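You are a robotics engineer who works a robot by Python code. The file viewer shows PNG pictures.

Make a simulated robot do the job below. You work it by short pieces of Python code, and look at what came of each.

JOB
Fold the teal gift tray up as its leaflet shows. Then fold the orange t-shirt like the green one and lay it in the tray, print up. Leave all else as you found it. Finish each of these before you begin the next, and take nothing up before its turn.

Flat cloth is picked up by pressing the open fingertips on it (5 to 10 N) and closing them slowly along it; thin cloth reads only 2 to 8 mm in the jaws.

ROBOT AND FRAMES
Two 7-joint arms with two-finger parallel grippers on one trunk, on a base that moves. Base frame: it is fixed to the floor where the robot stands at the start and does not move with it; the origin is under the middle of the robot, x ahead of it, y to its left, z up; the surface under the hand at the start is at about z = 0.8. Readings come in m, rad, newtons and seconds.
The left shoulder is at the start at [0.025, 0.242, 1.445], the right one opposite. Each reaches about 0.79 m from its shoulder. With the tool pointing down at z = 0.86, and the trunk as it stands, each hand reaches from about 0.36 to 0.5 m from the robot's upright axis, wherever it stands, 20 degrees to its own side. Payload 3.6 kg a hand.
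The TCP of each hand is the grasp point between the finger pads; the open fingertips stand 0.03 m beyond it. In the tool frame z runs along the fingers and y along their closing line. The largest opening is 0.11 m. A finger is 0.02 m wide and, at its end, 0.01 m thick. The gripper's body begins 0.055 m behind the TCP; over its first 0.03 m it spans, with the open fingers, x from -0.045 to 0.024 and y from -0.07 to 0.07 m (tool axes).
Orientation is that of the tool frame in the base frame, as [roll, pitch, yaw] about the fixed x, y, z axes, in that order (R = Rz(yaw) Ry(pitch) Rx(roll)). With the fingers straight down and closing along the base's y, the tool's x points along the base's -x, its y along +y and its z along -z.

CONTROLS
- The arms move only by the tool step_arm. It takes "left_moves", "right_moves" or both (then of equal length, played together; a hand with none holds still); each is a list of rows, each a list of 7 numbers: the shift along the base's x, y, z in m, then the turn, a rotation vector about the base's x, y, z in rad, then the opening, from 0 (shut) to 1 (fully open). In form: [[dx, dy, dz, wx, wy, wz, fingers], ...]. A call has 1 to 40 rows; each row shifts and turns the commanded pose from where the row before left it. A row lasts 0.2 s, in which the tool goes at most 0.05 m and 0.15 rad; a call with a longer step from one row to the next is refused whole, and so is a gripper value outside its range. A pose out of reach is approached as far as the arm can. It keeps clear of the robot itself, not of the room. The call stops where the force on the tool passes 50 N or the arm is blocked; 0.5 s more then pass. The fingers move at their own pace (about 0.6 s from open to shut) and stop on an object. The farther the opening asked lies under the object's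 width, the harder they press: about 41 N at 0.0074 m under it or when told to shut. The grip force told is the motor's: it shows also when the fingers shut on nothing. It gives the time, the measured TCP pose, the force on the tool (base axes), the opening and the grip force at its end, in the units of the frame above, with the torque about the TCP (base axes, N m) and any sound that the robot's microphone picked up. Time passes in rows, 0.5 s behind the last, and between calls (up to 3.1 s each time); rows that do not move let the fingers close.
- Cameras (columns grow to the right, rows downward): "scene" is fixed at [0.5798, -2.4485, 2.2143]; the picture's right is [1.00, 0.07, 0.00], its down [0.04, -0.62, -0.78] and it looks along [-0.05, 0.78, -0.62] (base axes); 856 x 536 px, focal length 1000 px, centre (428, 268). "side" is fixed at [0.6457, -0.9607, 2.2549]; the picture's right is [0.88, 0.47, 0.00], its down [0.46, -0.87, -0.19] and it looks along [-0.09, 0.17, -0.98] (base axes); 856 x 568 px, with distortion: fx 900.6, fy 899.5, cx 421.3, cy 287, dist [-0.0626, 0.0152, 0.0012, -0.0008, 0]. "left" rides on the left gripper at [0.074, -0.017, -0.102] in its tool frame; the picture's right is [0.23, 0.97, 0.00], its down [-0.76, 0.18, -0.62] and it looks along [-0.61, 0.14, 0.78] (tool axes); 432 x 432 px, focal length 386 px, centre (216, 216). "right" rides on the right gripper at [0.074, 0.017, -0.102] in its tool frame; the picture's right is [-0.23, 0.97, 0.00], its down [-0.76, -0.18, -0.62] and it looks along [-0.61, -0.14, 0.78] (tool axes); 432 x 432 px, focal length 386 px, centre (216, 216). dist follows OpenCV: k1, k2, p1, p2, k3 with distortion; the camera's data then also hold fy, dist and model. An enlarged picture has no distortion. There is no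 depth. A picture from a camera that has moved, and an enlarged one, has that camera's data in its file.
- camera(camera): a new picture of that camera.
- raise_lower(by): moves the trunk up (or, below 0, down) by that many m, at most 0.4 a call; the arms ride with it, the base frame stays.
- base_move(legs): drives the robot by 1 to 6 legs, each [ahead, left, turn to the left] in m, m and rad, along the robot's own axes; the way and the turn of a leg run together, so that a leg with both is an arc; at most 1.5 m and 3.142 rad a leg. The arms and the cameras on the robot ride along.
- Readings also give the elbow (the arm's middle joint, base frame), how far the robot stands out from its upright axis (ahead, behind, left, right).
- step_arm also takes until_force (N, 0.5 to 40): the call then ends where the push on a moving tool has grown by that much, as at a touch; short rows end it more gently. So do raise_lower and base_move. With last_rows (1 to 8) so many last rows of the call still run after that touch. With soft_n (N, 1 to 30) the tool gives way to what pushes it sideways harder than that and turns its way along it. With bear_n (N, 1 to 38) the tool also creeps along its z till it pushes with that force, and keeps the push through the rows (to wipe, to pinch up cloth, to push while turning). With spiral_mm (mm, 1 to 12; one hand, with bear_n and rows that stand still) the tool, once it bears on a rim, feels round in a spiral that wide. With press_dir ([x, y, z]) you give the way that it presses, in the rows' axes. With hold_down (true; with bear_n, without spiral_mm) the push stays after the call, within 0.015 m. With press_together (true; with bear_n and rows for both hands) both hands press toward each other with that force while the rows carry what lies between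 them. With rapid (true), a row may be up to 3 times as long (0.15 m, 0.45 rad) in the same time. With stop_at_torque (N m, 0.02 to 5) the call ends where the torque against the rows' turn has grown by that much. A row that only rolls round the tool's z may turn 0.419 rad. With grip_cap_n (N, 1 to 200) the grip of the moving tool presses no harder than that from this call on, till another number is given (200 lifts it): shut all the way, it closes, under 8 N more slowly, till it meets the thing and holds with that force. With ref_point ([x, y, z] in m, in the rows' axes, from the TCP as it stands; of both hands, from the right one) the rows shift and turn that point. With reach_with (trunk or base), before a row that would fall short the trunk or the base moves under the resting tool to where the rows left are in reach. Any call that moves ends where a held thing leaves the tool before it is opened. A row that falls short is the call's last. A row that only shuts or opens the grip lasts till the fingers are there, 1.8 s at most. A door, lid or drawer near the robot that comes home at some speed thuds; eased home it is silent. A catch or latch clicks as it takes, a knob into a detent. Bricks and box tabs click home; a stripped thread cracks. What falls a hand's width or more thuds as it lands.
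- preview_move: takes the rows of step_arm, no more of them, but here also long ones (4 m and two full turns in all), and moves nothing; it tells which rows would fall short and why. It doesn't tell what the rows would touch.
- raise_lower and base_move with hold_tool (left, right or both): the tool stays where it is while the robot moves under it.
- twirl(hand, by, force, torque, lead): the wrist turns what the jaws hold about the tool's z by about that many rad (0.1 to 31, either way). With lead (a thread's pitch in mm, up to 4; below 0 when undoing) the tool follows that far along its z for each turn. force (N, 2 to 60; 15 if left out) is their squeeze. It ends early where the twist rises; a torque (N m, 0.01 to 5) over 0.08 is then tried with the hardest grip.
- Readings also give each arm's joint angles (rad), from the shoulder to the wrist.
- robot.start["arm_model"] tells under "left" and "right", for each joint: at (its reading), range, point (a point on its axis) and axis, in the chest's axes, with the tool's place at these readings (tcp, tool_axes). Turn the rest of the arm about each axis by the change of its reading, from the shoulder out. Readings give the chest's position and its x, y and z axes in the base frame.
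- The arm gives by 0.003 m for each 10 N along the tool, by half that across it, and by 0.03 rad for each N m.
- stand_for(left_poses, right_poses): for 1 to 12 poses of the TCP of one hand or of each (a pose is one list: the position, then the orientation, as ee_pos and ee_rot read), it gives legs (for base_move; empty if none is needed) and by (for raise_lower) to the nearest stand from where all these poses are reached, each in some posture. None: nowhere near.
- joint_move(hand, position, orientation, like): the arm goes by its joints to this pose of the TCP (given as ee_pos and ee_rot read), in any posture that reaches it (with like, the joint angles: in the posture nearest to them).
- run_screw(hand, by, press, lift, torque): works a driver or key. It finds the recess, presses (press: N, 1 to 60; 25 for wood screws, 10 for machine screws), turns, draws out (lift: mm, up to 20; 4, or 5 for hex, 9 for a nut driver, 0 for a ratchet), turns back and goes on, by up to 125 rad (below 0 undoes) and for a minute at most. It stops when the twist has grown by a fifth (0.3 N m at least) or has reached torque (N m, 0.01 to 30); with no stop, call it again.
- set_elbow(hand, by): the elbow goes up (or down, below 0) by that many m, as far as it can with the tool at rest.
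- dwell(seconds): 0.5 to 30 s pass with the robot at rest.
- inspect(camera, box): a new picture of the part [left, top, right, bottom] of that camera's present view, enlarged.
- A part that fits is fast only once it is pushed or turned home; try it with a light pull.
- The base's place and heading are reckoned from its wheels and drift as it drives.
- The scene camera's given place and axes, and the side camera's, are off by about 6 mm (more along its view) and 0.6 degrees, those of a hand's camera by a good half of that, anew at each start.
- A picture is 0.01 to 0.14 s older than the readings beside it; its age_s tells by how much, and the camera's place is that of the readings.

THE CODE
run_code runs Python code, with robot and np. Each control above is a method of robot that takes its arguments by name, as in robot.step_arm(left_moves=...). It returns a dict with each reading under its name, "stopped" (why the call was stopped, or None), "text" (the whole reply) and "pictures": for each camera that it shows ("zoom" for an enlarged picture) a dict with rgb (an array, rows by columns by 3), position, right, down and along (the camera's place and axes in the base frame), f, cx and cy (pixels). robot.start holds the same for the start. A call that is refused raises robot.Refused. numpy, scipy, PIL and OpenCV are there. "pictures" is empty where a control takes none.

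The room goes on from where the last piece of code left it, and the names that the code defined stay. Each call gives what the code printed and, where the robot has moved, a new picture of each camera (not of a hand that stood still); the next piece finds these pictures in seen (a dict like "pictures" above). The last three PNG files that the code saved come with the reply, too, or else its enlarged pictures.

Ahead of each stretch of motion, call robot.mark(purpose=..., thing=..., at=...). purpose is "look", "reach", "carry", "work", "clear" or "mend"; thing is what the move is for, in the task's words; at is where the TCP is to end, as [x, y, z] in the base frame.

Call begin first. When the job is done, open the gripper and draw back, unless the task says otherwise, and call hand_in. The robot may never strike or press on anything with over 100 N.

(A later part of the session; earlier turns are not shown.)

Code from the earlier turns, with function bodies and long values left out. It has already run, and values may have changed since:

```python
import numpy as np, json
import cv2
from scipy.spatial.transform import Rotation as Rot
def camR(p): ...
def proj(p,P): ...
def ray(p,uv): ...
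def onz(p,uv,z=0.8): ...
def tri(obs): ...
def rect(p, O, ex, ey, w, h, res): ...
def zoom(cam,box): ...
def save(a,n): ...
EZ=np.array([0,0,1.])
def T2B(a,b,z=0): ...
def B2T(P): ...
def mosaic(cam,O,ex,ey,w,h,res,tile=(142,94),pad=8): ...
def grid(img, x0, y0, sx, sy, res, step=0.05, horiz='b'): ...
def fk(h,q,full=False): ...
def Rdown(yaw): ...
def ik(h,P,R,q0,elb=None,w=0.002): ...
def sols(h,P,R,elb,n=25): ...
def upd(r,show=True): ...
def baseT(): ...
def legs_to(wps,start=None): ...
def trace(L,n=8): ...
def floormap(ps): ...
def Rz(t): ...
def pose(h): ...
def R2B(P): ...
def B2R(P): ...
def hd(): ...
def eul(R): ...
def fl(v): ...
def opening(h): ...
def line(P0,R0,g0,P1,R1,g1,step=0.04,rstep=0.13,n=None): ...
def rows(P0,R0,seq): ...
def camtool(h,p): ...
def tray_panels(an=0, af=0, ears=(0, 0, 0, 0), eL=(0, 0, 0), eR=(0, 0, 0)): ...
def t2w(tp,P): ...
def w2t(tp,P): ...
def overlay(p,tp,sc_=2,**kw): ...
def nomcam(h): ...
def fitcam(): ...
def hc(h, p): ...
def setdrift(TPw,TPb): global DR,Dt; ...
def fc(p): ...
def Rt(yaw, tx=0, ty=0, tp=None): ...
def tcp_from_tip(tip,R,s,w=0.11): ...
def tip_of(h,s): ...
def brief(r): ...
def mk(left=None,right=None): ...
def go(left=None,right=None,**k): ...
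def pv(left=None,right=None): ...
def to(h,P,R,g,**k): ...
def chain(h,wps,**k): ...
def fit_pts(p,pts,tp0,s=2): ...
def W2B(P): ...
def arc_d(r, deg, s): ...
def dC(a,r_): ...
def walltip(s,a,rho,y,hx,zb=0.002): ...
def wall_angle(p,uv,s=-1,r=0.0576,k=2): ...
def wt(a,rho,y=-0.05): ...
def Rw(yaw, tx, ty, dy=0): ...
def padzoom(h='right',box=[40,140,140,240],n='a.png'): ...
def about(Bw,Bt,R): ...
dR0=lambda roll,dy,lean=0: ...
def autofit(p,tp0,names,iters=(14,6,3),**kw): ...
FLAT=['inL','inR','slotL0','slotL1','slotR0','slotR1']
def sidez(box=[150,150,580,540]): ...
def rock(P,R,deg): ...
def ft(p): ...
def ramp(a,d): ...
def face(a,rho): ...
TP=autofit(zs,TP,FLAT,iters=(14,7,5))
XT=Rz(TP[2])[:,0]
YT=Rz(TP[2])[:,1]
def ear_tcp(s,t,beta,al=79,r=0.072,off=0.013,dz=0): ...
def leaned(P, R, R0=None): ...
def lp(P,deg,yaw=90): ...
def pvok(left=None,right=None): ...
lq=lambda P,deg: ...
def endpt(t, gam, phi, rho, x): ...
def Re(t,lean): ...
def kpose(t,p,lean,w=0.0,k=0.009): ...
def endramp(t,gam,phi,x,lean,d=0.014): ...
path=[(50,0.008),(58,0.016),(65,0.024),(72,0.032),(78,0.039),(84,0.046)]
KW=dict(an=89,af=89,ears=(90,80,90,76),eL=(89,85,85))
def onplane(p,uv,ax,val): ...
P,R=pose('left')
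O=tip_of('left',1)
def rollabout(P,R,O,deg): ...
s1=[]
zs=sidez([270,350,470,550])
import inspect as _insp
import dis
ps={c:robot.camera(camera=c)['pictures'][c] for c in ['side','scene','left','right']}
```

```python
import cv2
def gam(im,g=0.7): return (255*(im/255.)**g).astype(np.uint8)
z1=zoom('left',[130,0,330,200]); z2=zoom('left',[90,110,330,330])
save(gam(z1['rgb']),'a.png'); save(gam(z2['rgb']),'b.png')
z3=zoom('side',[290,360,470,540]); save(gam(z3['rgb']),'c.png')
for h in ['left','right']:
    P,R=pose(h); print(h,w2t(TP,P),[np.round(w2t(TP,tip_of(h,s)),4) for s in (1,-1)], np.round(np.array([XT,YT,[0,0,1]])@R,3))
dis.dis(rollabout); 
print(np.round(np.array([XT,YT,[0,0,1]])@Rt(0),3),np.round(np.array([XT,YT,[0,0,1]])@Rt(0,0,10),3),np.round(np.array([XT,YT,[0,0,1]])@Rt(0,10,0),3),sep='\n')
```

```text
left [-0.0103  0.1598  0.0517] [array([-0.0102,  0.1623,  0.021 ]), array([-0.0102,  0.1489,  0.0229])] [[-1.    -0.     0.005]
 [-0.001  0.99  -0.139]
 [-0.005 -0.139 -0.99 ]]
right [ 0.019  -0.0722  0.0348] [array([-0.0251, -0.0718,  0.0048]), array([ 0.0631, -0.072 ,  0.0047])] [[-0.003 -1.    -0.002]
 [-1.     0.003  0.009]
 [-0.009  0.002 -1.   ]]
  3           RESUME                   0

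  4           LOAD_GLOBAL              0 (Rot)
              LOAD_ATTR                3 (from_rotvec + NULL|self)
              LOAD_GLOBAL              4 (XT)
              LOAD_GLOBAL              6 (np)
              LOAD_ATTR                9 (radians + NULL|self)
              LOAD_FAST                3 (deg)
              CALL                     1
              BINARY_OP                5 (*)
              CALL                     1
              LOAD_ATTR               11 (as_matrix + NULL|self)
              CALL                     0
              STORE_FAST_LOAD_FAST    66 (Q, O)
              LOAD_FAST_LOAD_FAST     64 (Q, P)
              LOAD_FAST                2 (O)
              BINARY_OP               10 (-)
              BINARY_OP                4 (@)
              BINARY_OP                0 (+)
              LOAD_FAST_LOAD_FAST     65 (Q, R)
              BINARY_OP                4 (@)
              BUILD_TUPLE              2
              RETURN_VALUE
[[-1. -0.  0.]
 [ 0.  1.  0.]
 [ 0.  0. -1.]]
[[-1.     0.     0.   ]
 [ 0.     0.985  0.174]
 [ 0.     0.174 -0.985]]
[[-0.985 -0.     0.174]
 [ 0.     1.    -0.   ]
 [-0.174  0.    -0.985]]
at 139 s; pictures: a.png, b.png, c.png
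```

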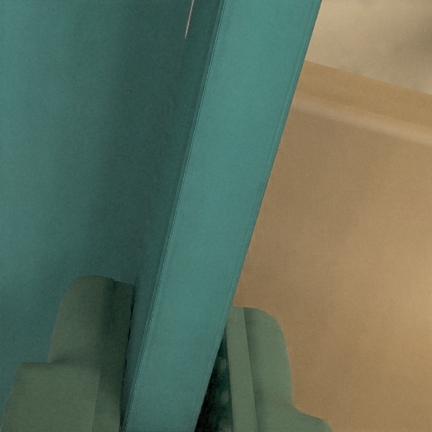

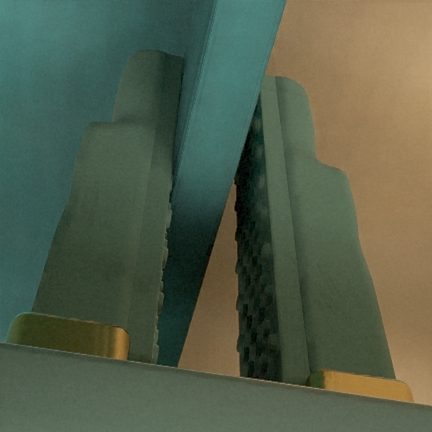

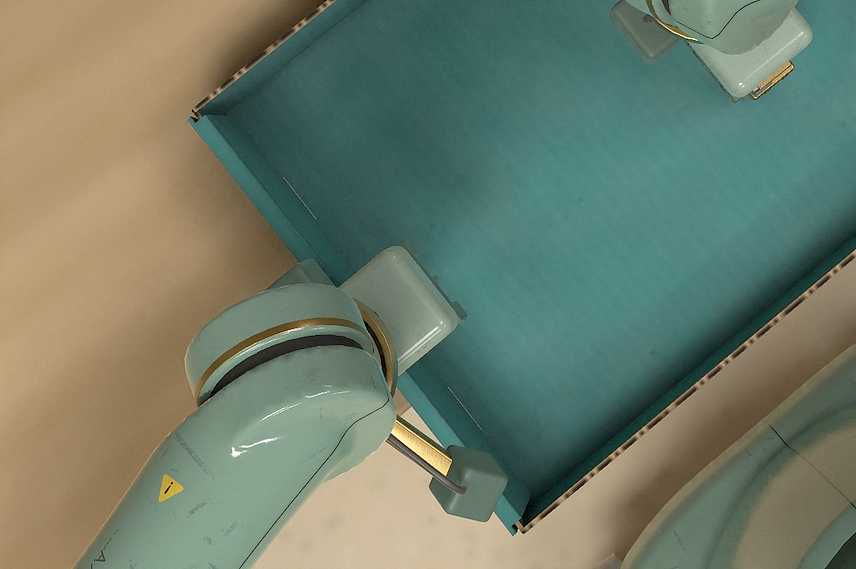

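```python
P,R=pose('left')
Pt=t2w(TP,[-0.0103,0.1556,0.0522]); Rg=Rt(0,0,1.4)
seq=line(P,R,0.0,Pt,Rg,0.0,n=4)+[(Pt,Rg,0.0)]*2
print(pvok(left=seq))
robot.mark(purpose='work',thing='teal gift tray: press the left inner wall out against the ears',at=list(map(float,Pt)))
r=go(left=seq)
print(r['text'])
z1=zoom('left',[130,0,330,200]); save(gam(z1['rgb']),'a.png')
z3=zoom('side',[290,360,470,540]); save(gam(z3['rgb']),'c.png')
```

```text
every row is in reach
True
t 140.7 stopped: None
  left tcp(tray) [-0.0099  0.158   0.053 ] F [-2.1 -3.8  3.7] T [0.15 0.06 0.01] w 0.0084 gf 41.1
  right tcp(tray) [ 0.019  -0.0721  0.0348] F [-1.2  2.  21.3] T [-0.05  0.11 -0.05] w 0.0882 gf 0.0
  > left_mean force: [2.73, 2.51, 3.96]
  > right_mean force: [0.29, -2.19, 21.74]
  > right_still pressing with: 22
  > left joints allow a turn about the tool's z of: [4.887, -1.047]
clock: 140.7
left_ee_pos: [0.5781, -1.0038, 0.85]
left_ee_rot: [3.138, 0.001, -0.424]
left_ft_force: [3.5, 2.6, 3.7]
left_mean force: [2.73, 2.51, 3.96]
left_ft_torque: [-0.16, 0.01, 0.01]
left_grip_width: 0.0084
left_grip_force: 41.1
left_joint angles: [1.41, 0.686, -1.644, 2.035, 1.756, -1.737, 1.911]
left_elbow: [0.54, -1.286, 1.0869]
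right_ee_pos: [0.6461, -0.7821, 0.8318]
right_ee_rot: [3.14, 0.007, 1.145]
right_ft_force: [0.3, -2.3, 21.3]
right_mean force: [0.29, -2.19, 21.74]
right_still pressing with: 22
right_ft_torque: [0.0, -0.12, -0.05]
right_grip_width: 0.0882
right_grip_force: 0.0
right_joint angles: [1.286, 0.483, -1.515, 1.82, 1.733, -1.833, 0.351]
right_elbow: [0.8411, -0.569, 1.0479]
left joints allow a turn about the tool's z of: [4.887, -1.047]
trunk travel left (down, up): [-0.287, 0.476]
robot x, y, heading: [1.0042, -1.0359, 2.721]
stands out: [0.49, 0.31, 0.48, 0.42]
chest position: [0.9528, -1.0136, 1.1739]
chest axes: [[-0.9021, 0.4015, -0.1581], [-0.4066, -0.9136, -0.0001], [-0.1444, 0.0642, 0.9874]]
at 141 s; pictures: scene, left, side, a.png, c.png
```

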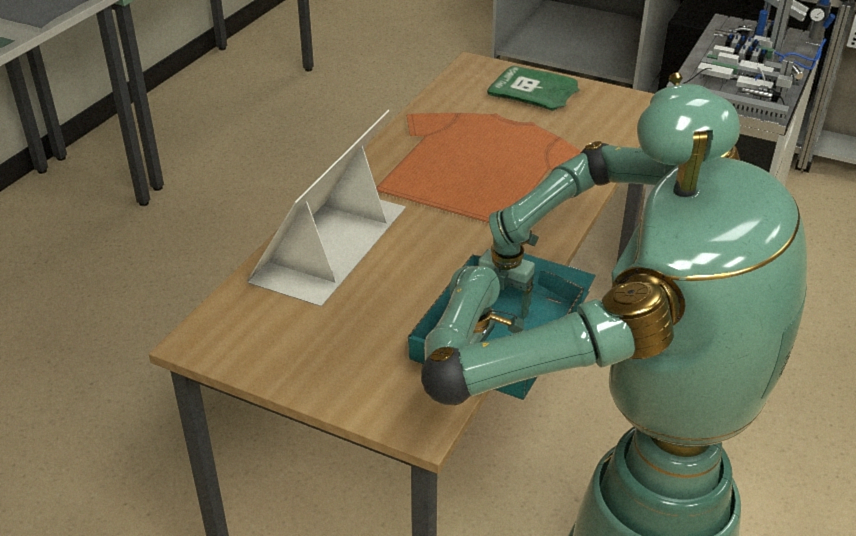

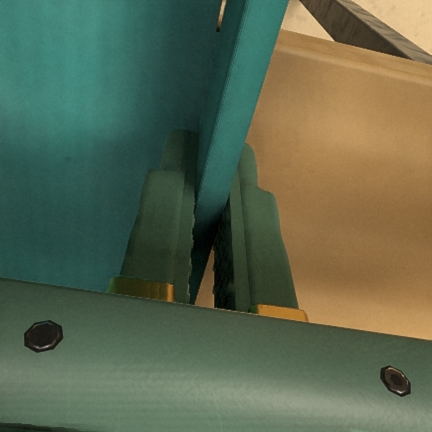

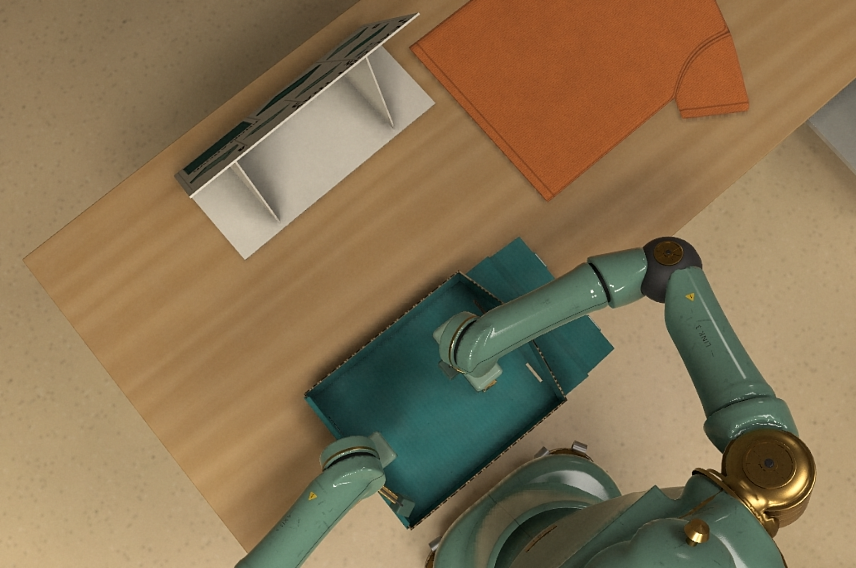

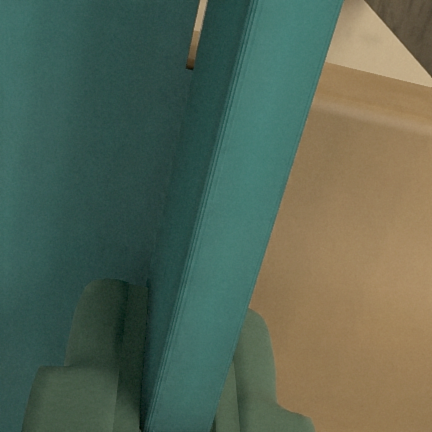

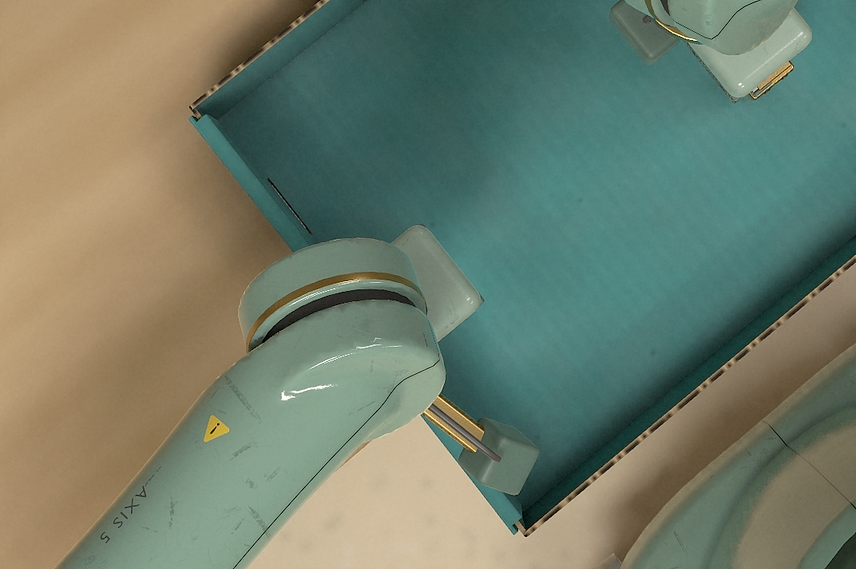

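```python
z1=zoom('left',[195,0,267,72]); a=cv2.resize(gam(z1['rgb'],0.55),None,fx=1.5,fy=1.5); save(a,'a.png')
z3=zoom('side',[295,380,395,446]); save(gam(z3['rgb'],0.55),'b.png')
z4=zoom('scene',[395,300,495,375]); save(gam(z4['rgb'],0.6),'c.png')
p=fc(z3); print(w2t(TP,p['position']))
p=hc('left',z1); print(w2t(TP,p['position']))
```

```text
[-0.0624  0.082   1.4599]
[-0.0798  0.1445  0.1443]
at 141 s; pictures: a.png, b.png, c.png
```

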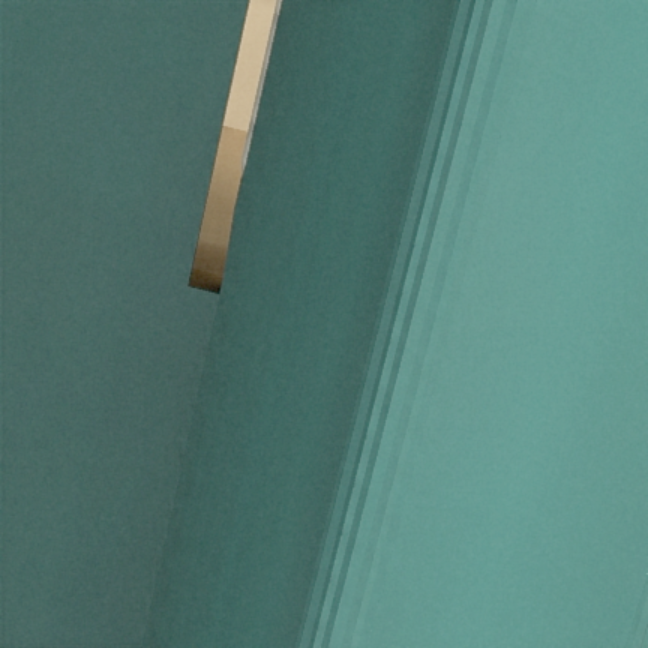

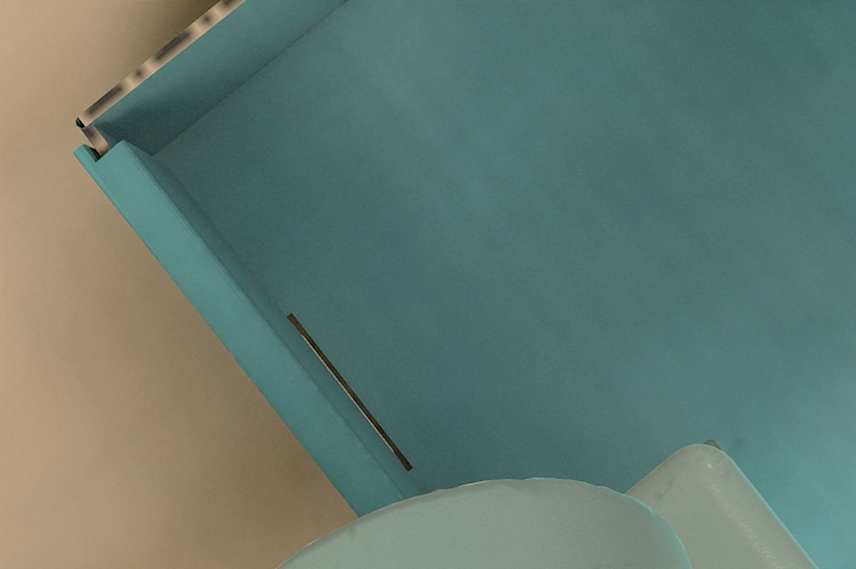

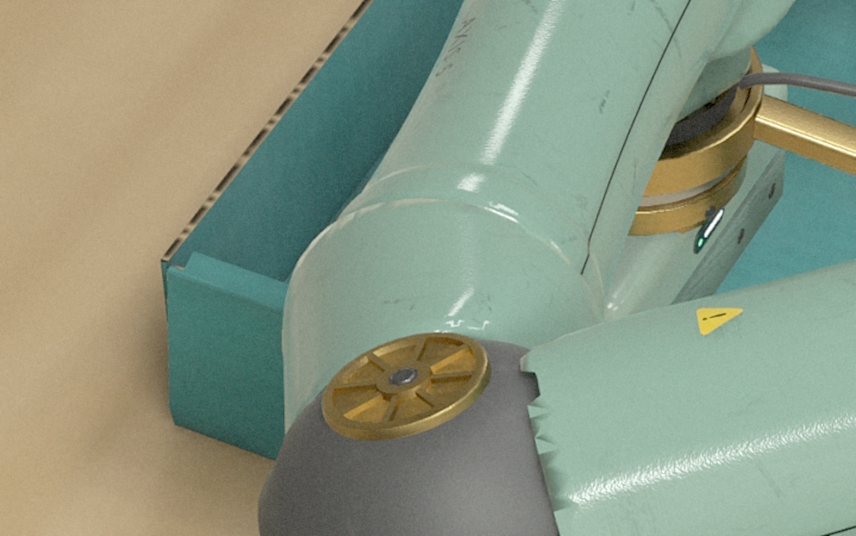

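```python
P,R=pose('left')
robot.mark(purpose='work',thing='teal gift tray: press the left rolled wall down so its tabs drop into the slots',at=list(map(float,P+[0,0,-0.006])))
r=robot.step_arm(left_moves=[[0,0,0,0,0,0,0.0]]*6,bear_n=38,grip_cap_n=32); upd(r,False); brief(r)
print([l for l in r['text'].split('\n') if 'sound' in l or 'click' in l or 'heard' in l])
z1=zoom('left',[195,0,267,72]); a=cv2.resize(gam(z1['rgb'],0.55),None,fx=1.5,fy=1.5); save(a,'a.png')
z3=zoom('side',[295,380,395,446]); save(gam(z3['rgb'],0.55),'b.png')
z4=zoom('scene',[395,300,495,375]); save(gam(z4['rgb'],0.6),'c.png')
```

```text
t 142.1 stopped: None
  left tcp(tray) [-0.0098  0.1582  0.0517] F [-3.4  1.8 37.9] T [0.19 0.27 0.  ] w 0.0087 gf 41.0
  right tcp(tray) [ 0.019  -0.0721  0.0347] F [ 2.2  3.5 22.3] T [-0.04  0.24 -0.07] w 0.0882 gf 0.0
  > left_mean force: [2.21, -1.6, 29.91]
  > right_mean force: [-2.83, -1.73, 21.34]
  > right_still pressing with: 22
  > left joints allow a turn about the tool's z of: [4.887, -1.047]
  > heard: click, click
['heard: click, click']
at 142 s; pictures: scene, side, a.png, b.png, c.png
```

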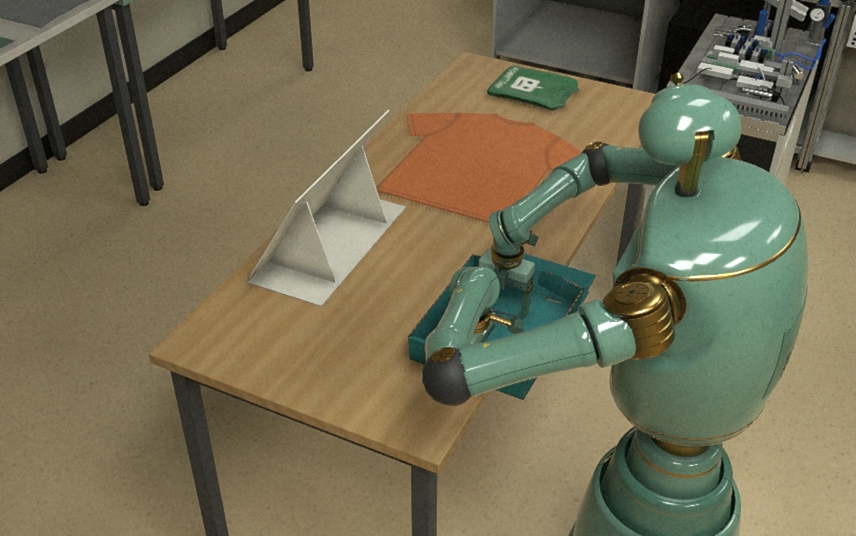

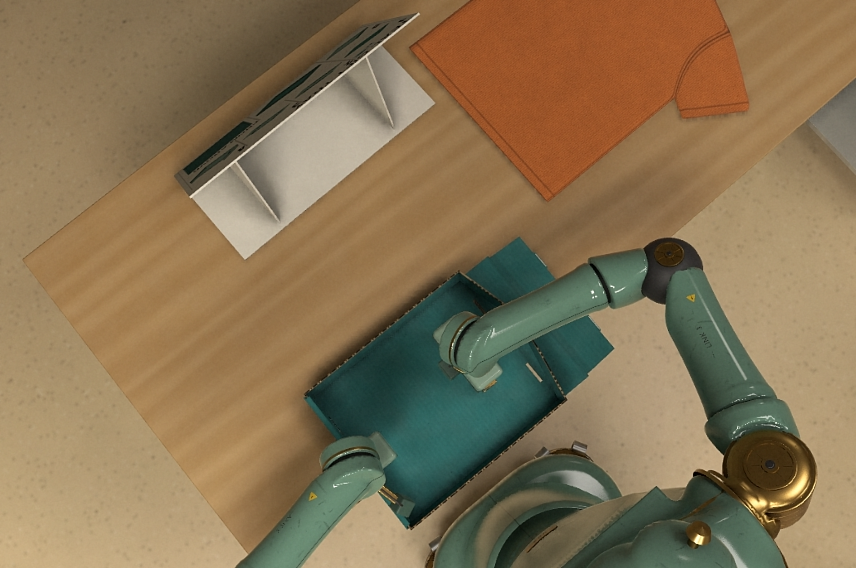

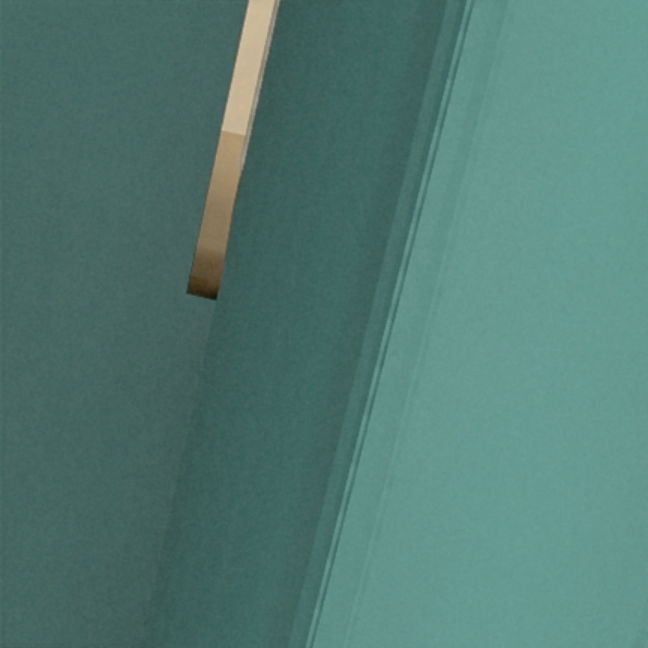

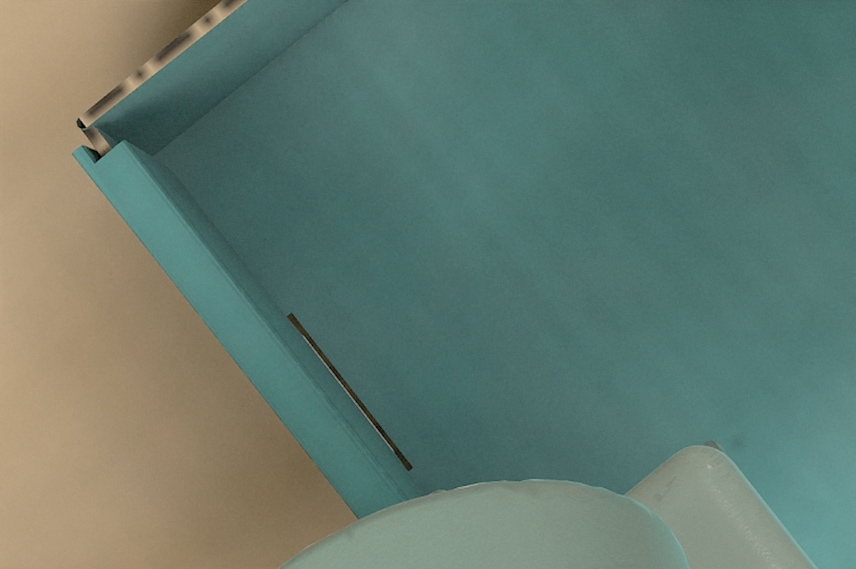

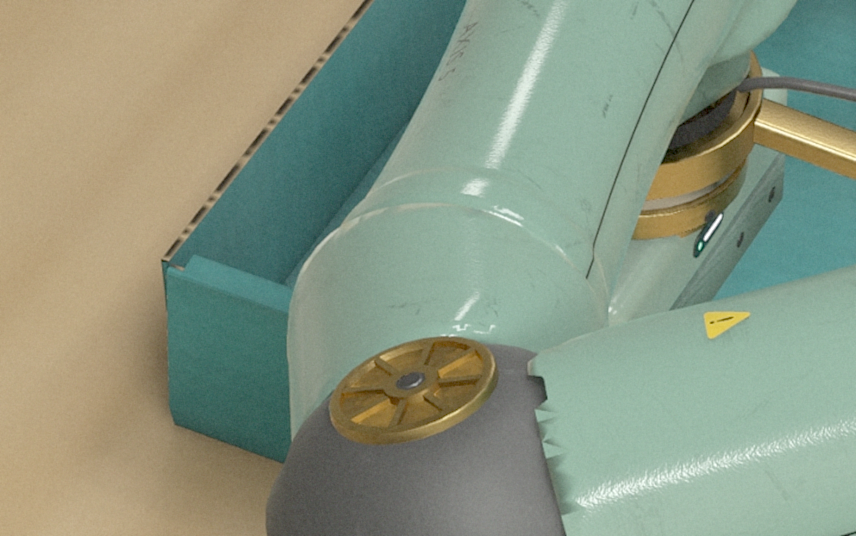

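```python
P,R=pose('left')
robot.mark(purpose='clear',thing='teal gift tray: let go of the locked left end wall',at=list(map(float,P+[0,0,0.06])))
rows_=[[0,0,0.009,0,0,0,0.35],[0,0,0.001,0,0,0,0.35],[0,0,0.02,0,0,0,0.45],[0,0,0.04,0,0,0,0.6]]
r=robot.step_arm(left_moves=rows_,grip_cap_n=200); upd(r,False); brief(r)
z1=zoom('left',[140,60,300,220]); a=cv2.resize(gam(z1['rgb'],0.55),None,fx=1.5,fy=1.5); save(a,'a.png')
z3=zoom('side',[295,380,395,446]); save(gam(z3['rgb'],0.55),'b.png')
z4=zoom('scene',[395,300,495,375]); save(gam(z4['rgb'],0.6),'c.png')
```

```text
t 143.4 stopped: None
  left tcp(tray) [-0.01    0.1598  0.1066] F [ 0.1 -0.1  0. ] T [ 0.    0.02 -0.01] w 0.0657 gf 0.0
  right tcp(tray) [ 0.019  -0.0721  0.0348] F [-3.7  0.3 22.3] T [-0.08  0.11 -0.06] w 0.0882 gf 0.0
  > right_still pressing with: 22
  > left joints allow a turn about the tool's z of: [5.411, -1.047]
at 143 s; pictures: scene, left, side, a.png, b.png, c.png
```

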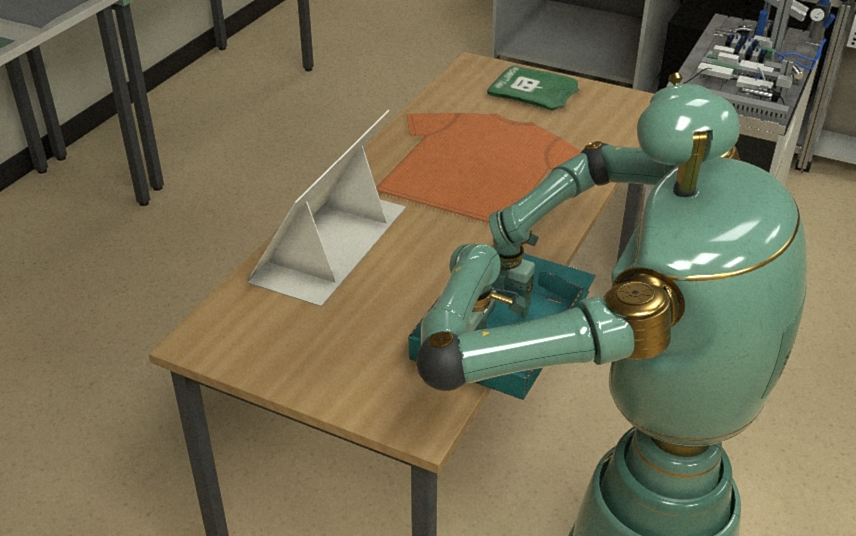

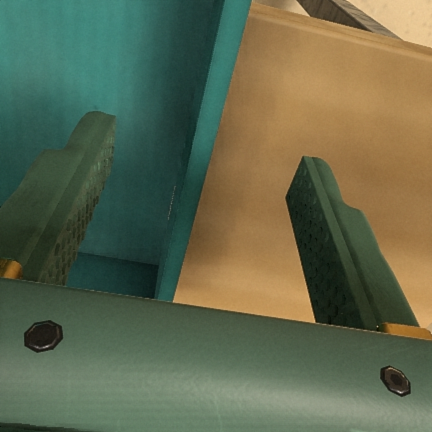

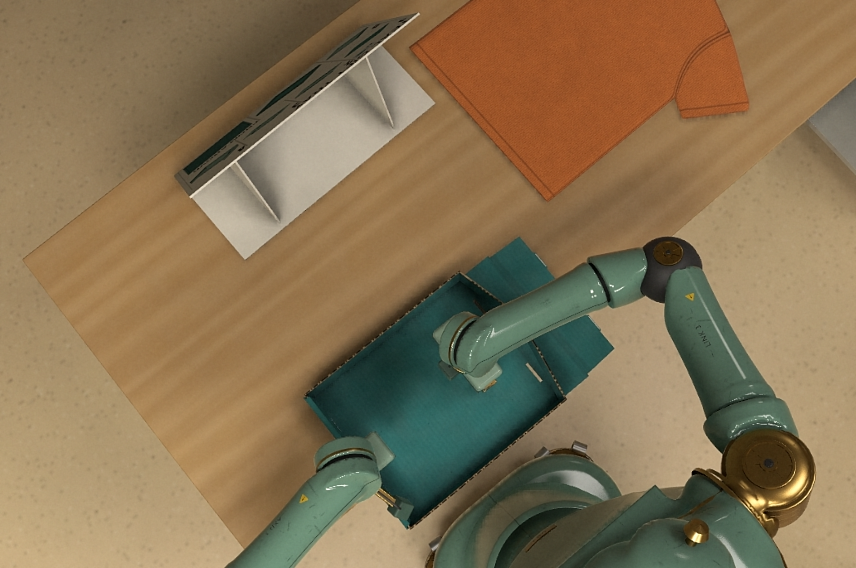

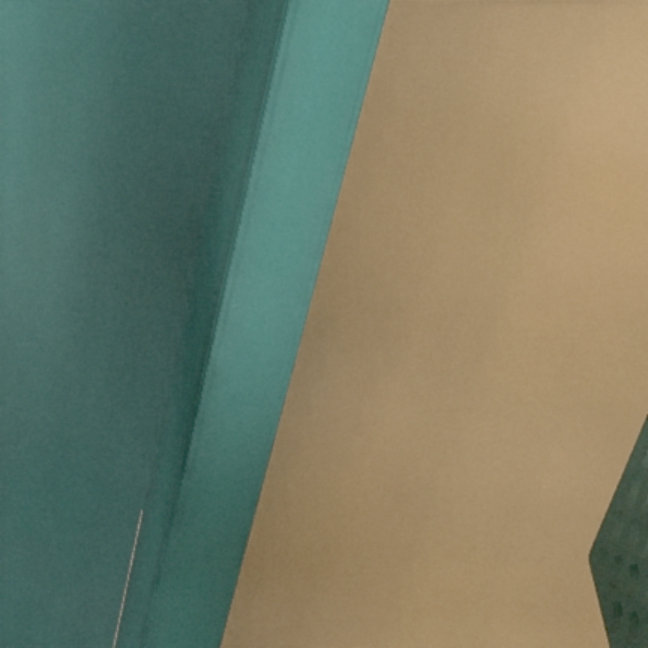

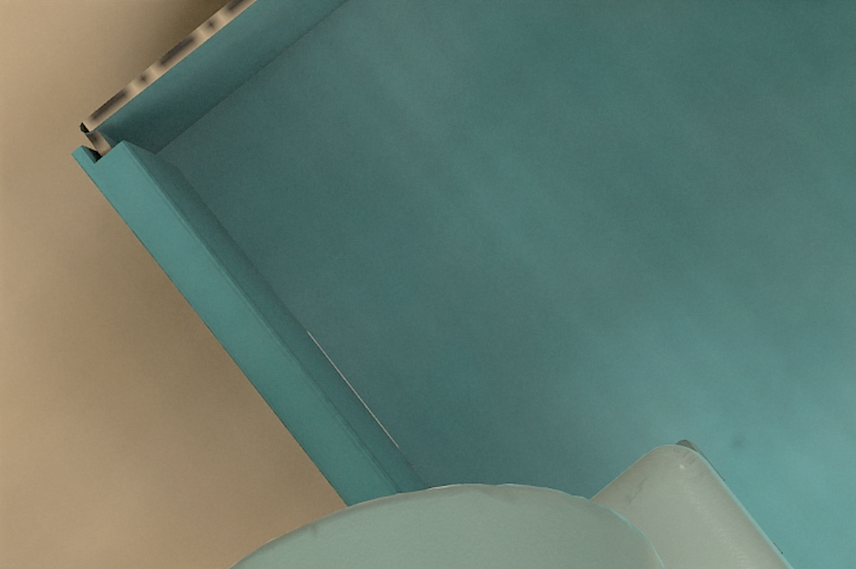

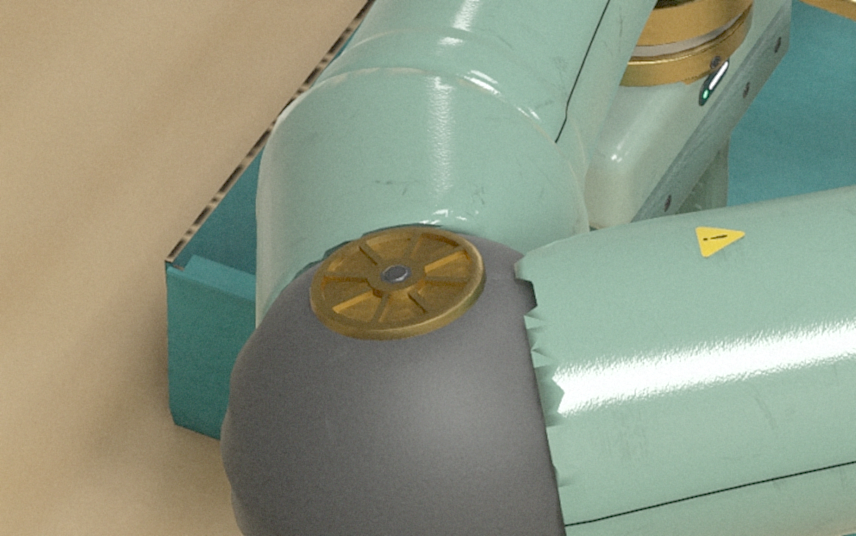

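```python
print(FLAT)
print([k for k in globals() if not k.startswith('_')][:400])
p=sidez([280,220,640,540])
tp2=autofit(p,TP,[n for n in FLAT if n!='inL'])
print(TP,tp2)
```

```text
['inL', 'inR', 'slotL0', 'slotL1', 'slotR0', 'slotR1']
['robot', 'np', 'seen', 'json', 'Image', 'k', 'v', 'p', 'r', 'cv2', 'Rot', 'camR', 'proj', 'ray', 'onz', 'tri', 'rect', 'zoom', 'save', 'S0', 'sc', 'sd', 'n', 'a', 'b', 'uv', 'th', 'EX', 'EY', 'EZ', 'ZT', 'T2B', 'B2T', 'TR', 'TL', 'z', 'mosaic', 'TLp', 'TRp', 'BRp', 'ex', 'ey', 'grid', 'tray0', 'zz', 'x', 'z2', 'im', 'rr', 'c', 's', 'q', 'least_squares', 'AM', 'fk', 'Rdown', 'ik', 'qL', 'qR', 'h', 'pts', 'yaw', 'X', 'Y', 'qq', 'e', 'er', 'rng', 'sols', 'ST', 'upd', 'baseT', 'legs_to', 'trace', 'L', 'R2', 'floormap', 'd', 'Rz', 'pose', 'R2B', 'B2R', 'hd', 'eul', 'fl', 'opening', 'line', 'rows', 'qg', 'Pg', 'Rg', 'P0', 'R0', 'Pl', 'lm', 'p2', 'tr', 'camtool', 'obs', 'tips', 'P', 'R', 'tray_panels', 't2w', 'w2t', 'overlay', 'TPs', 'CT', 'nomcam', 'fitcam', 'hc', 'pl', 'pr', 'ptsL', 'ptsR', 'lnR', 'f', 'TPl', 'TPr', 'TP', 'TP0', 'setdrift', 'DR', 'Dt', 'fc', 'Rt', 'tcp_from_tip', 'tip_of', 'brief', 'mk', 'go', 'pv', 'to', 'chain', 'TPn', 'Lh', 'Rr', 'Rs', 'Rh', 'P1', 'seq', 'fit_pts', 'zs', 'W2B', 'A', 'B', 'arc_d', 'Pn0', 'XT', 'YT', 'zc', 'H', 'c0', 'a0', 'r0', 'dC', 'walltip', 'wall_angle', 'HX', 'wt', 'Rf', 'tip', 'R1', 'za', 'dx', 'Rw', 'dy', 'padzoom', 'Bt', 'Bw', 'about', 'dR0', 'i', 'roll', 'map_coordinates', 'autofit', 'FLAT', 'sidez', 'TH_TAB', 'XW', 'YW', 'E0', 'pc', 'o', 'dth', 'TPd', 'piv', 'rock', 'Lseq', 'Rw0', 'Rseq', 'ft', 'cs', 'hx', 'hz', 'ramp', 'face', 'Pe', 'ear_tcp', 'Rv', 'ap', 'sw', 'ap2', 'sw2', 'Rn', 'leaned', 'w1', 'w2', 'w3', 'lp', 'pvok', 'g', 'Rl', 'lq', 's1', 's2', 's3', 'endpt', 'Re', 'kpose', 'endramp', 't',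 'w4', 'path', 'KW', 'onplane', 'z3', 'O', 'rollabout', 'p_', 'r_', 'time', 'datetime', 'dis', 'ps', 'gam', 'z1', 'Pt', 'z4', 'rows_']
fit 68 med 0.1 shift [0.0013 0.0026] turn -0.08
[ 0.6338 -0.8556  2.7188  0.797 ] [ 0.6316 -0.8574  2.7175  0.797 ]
at 143 s; pictures: 279_zoom.png
```

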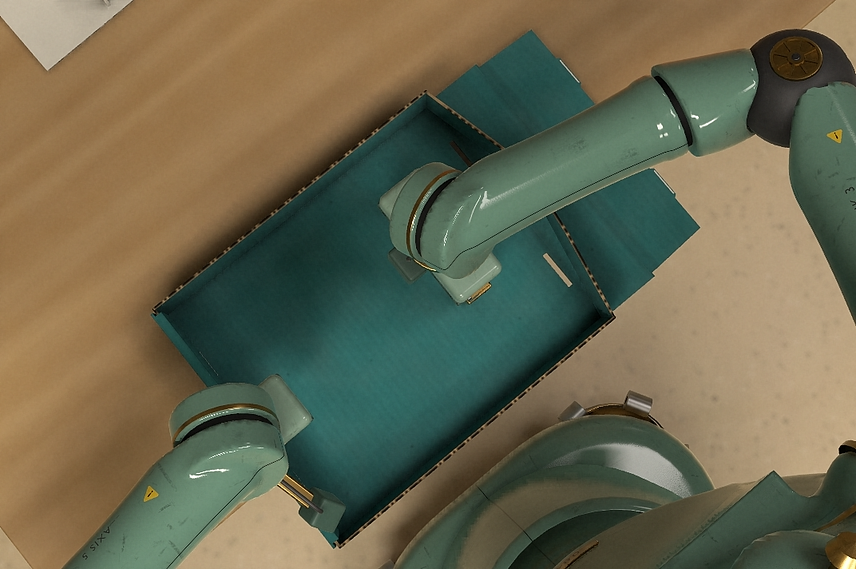

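```python
TP=np.array(tp2); XT=np.array([np.cos(TP[2]),np.sin(TP[2]),0]); YT=np.array([-np.sin(TP[2]),np.cos(TP[2]),0])
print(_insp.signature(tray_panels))
pn=tray_panels(an=90,af=90,ears=(90,80,90,76))
for k,v in pn.items(): print(k,np.round(v,4).tolist())
print(path); print(KW)
z4=zoom('scene',[500,245,610,320]); save(gam(z4['rgb'],0.6),'c.png')
z3=zoom('side',[440,255,590,410]); save(gam(z3['rgb'],0.6),'b.png')
```

```text
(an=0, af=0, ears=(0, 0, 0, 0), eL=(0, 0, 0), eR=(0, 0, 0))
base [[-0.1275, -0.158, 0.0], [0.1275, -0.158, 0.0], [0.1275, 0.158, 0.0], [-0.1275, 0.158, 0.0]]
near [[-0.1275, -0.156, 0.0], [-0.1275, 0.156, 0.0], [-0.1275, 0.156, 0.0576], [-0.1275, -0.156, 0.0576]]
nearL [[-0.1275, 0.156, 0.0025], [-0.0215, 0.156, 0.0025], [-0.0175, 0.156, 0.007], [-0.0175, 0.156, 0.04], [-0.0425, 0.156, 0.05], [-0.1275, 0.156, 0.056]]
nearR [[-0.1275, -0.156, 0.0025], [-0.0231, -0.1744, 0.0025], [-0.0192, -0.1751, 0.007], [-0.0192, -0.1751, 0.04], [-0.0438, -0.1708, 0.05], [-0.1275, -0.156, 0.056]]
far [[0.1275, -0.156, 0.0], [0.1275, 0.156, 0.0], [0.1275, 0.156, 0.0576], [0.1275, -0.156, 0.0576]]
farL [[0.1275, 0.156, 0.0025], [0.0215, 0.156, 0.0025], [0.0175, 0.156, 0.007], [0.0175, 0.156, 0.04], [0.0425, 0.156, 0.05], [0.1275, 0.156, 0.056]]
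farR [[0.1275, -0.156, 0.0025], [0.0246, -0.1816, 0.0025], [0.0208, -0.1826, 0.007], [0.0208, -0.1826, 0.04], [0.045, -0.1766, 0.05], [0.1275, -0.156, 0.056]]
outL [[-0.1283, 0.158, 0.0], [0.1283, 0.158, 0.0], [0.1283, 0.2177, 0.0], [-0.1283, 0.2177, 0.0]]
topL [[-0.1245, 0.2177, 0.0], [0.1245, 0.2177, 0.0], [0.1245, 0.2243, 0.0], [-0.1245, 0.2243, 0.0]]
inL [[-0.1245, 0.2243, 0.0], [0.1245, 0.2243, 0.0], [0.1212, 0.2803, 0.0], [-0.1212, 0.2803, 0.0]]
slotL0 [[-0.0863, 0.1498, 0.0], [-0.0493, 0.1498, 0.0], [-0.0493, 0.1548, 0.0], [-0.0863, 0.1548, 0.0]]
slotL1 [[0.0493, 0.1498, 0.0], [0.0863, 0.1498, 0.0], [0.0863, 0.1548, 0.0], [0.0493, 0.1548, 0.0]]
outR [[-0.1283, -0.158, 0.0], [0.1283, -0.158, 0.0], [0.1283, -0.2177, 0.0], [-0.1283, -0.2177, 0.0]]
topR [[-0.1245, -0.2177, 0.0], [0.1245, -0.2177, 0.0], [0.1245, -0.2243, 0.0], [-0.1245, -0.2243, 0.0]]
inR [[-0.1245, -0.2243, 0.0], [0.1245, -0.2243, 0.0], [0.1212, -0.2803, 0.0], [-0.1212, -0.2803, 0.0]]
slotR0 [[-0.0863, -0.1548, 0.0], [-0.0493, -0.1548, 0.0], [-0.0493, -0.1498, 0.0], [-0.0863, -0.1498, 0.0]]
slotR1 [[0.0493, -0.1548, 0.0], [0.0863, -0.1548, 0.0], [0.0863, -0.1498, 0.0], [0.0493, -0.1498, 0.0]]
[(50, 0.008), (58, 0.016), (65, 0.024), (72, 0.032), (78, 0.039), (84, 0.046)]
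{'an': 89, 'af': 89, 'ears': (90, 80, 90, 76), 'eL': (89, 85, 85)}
at 143 s; pictures: c.png, b.png
```

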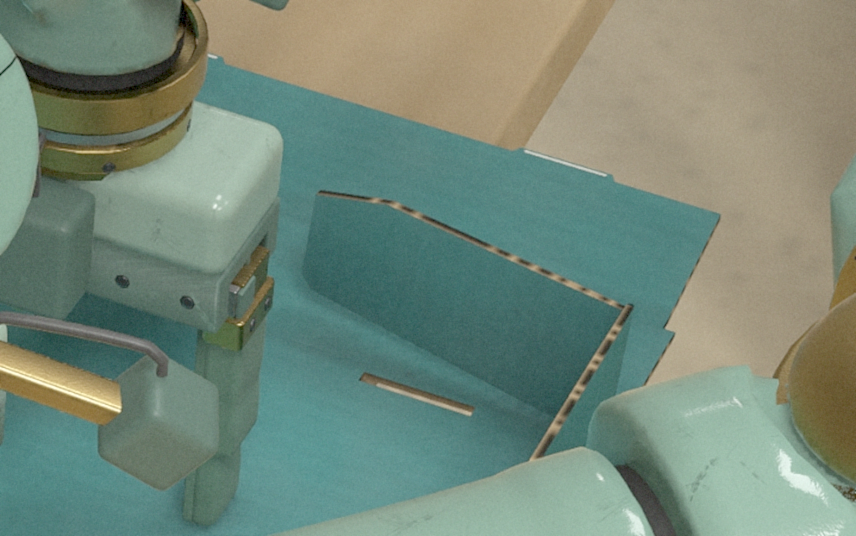

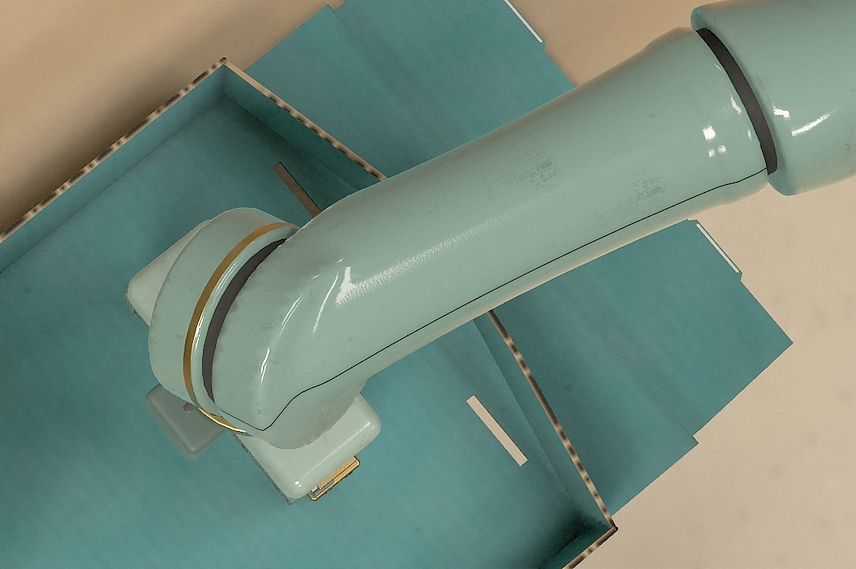

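```python
def show(seq,every=1):
    for i,(P,R,g) in enumerate(seq):
        if i%every==0 or i==len(seq)-1:
            M=np.array([XT,YT,[0,0,1]])@R
            print(i,np.round(w2t(TP,P),4),'z',np.round(M[:,2],2),'y',np.round(M[:,1],2),round(g,2))
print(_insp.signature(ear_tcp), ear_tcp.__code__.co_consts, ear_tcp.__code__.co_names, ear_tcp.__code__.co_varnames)
for n in ['ap','sw','ap2','sw2','s1','s2','s3','w1','w2','w3','w4']:
    v=globals()[n]; print('==',n,type(v), len(v) if hasattr(v,'__len__') else '')
    try: show(v,3)
    except Exception as e: print(str(v)[:200])
```

```text
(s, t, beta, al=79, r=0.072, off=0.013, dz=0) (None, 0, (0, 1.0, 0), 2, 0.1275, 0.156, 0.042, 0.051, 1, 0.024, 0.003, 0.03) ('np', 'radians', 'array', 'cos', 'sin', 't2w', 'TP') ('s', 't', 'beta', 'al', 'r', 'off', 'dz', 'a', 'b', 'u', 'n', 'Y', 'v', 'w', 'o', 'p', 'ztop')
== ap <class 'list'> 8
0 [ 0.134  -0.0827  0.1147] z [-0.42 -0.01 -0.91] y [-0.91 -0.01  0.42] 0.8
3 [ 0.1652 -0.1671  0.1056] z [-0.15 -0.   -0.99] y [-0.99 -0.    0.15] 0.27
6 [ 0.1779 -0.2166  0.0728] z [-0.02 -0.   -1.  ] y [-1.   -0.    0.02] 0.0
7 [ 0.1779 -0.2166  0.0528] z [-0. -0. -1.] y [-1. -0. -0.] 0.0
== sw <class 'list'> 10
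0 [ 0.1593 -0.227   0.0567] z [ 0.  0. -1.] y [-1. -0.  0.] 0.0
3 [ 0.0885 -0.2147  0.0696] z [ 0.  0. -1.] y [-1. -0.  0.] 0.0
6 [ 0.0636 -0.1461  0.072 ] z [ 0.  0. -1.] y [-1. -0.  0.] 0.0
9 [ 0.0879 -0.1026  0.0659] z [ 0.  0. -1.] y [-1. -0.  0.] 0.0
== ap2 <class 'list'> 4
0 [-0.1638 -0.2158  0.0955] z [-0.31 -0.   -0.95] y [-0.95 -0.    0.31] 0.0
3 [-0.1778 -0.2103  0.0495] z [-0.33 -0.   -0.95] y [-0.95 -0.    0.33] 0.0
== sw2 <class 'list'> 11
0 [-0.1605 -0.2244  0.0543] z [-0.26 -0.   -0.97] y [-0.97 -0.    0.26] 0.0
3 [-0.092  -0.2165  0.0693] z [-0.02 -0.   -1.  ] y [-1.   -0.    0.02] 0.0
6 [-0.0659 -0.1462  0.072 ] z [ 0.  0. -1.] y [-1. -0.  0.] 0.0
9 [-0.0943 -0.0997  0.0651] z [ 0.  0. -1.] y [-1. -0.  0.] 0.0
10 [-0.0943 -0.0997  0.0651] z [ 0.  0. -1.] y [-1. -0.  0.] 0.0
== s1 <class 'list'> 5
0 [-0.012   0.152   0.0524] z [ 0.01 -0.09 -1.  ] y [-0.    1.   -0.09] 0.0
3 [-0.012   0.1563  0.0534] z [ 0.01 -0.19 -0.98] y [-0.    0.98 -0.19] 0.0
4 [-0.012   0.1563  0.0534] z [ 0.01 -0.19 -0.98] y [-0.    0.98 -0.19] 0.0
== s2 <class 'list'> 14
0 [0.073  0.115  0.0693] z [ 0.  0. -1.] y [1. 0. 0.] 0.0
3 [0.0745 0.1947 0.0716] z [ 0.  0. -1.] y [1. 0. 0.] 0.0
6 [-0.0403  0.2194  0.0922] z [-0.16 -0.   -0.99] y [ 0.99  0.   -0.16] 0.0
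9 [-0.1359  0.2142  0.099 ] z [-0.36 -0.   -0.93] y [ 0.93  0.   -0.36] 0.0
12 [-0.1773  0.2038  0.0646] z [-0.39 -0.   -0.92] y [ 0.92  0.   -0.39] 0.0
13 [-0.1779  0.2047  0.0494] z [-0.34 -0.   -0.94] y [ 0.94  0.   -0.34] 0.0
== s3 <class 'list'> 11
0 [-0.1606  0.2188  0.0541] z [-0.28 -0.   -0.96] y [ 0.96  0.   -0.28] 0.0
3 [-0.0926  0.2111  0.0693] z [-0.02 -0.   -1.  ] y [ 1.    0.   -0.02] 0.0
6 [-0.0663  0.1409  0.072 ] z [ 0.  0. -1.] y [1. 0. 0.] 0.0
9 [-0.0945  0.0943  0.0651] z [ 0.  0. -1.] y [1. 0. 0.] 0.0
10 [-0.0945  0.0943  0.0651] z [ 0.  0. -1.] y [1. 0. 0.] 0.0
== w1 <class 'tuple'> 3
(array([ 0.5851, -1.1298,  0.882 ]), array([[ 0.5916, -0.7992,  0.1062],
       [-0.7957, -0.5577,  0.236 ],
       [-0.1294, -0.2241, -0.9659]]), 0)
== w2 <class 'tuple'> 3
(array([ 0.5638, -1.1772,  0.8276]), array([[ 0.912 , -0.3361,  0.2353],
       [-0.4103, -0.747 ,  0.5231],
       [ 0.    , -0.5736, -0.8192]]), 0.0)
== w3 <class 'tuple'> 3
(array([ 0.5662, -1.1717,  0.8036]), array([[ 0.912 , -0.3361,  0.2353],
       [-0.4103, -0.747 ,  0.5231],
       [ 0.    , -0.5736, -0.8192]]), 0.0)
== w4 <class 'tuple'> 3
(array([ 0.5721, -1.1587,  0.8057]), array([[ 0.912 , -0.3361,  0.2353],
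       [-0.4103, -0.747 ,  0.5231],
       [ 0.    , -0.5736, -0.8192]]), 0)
at 143 s; pictures: none, as the robot has not moved
```

```python
seq=chain('left',[(t2w(TP,[0.010,0.085,0.100]),Rt(-65),0.75),(t2w(TP,[0.018,0.062,0.040]),Rt(-90),0.8)])
print(len(seq)); 
if pvok(left=seq):
    robot.mark(purpose='reach',thing='teal gift tray: hold its floor down with the left hand',at=list(map(float,t2w(TP,[0.018,0.062,0.034]))))
    r=go(left=seq)
    r=robot.step_arm(left_moves=[[0,0,0,0,0,0,0.8]]*4,bear_n=22,hold_down=True); upd(r,False); brief(r)
```

```text
13
every row is in reach
t 146.5 stopped: None
  left tcp(tray) [0.0182 0.0617 0.0406] F [ 0.4 -0.1  0.2] T [0.01 0.05 0.  ] w 0.0867 gf 0.0
  right tcp(tray) [ 0.0178 -0.0746  0.0348] F [-2.9  0.7 22.2] T [-0.07  0.15 -0.07] w 0.0882 gf 0.1
  > right_still pressing with: 22
  > left joints allow a turn about the tool's z of: [3.491, -2.618]
t 147.4 stopped: None
  left tcp(tray) [0.0193 0.0614 0.0331] F [-0.3  2.5 21.8] T [ 0.19  0.46 -0.06] w 0.0867 gf 0.0
  right tcp(tray) [ 0.0178 -0.0746  0.0348] F [-0.9  1.  22. ] T [-0.07  0.15 -0.08] w 0.0882 gf 0.1
  > left_mean force: [-0.95, -0.65, 9.97]
  > left_still pressing with: 22
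  > right_mean force: [1.34, -1.6, 21.78]
  > right_still pressing with: 22
  > left joints allow a turn about the tool's z of: [3.316, -2.618]
at 147 s; pictures: scene, left, side
```

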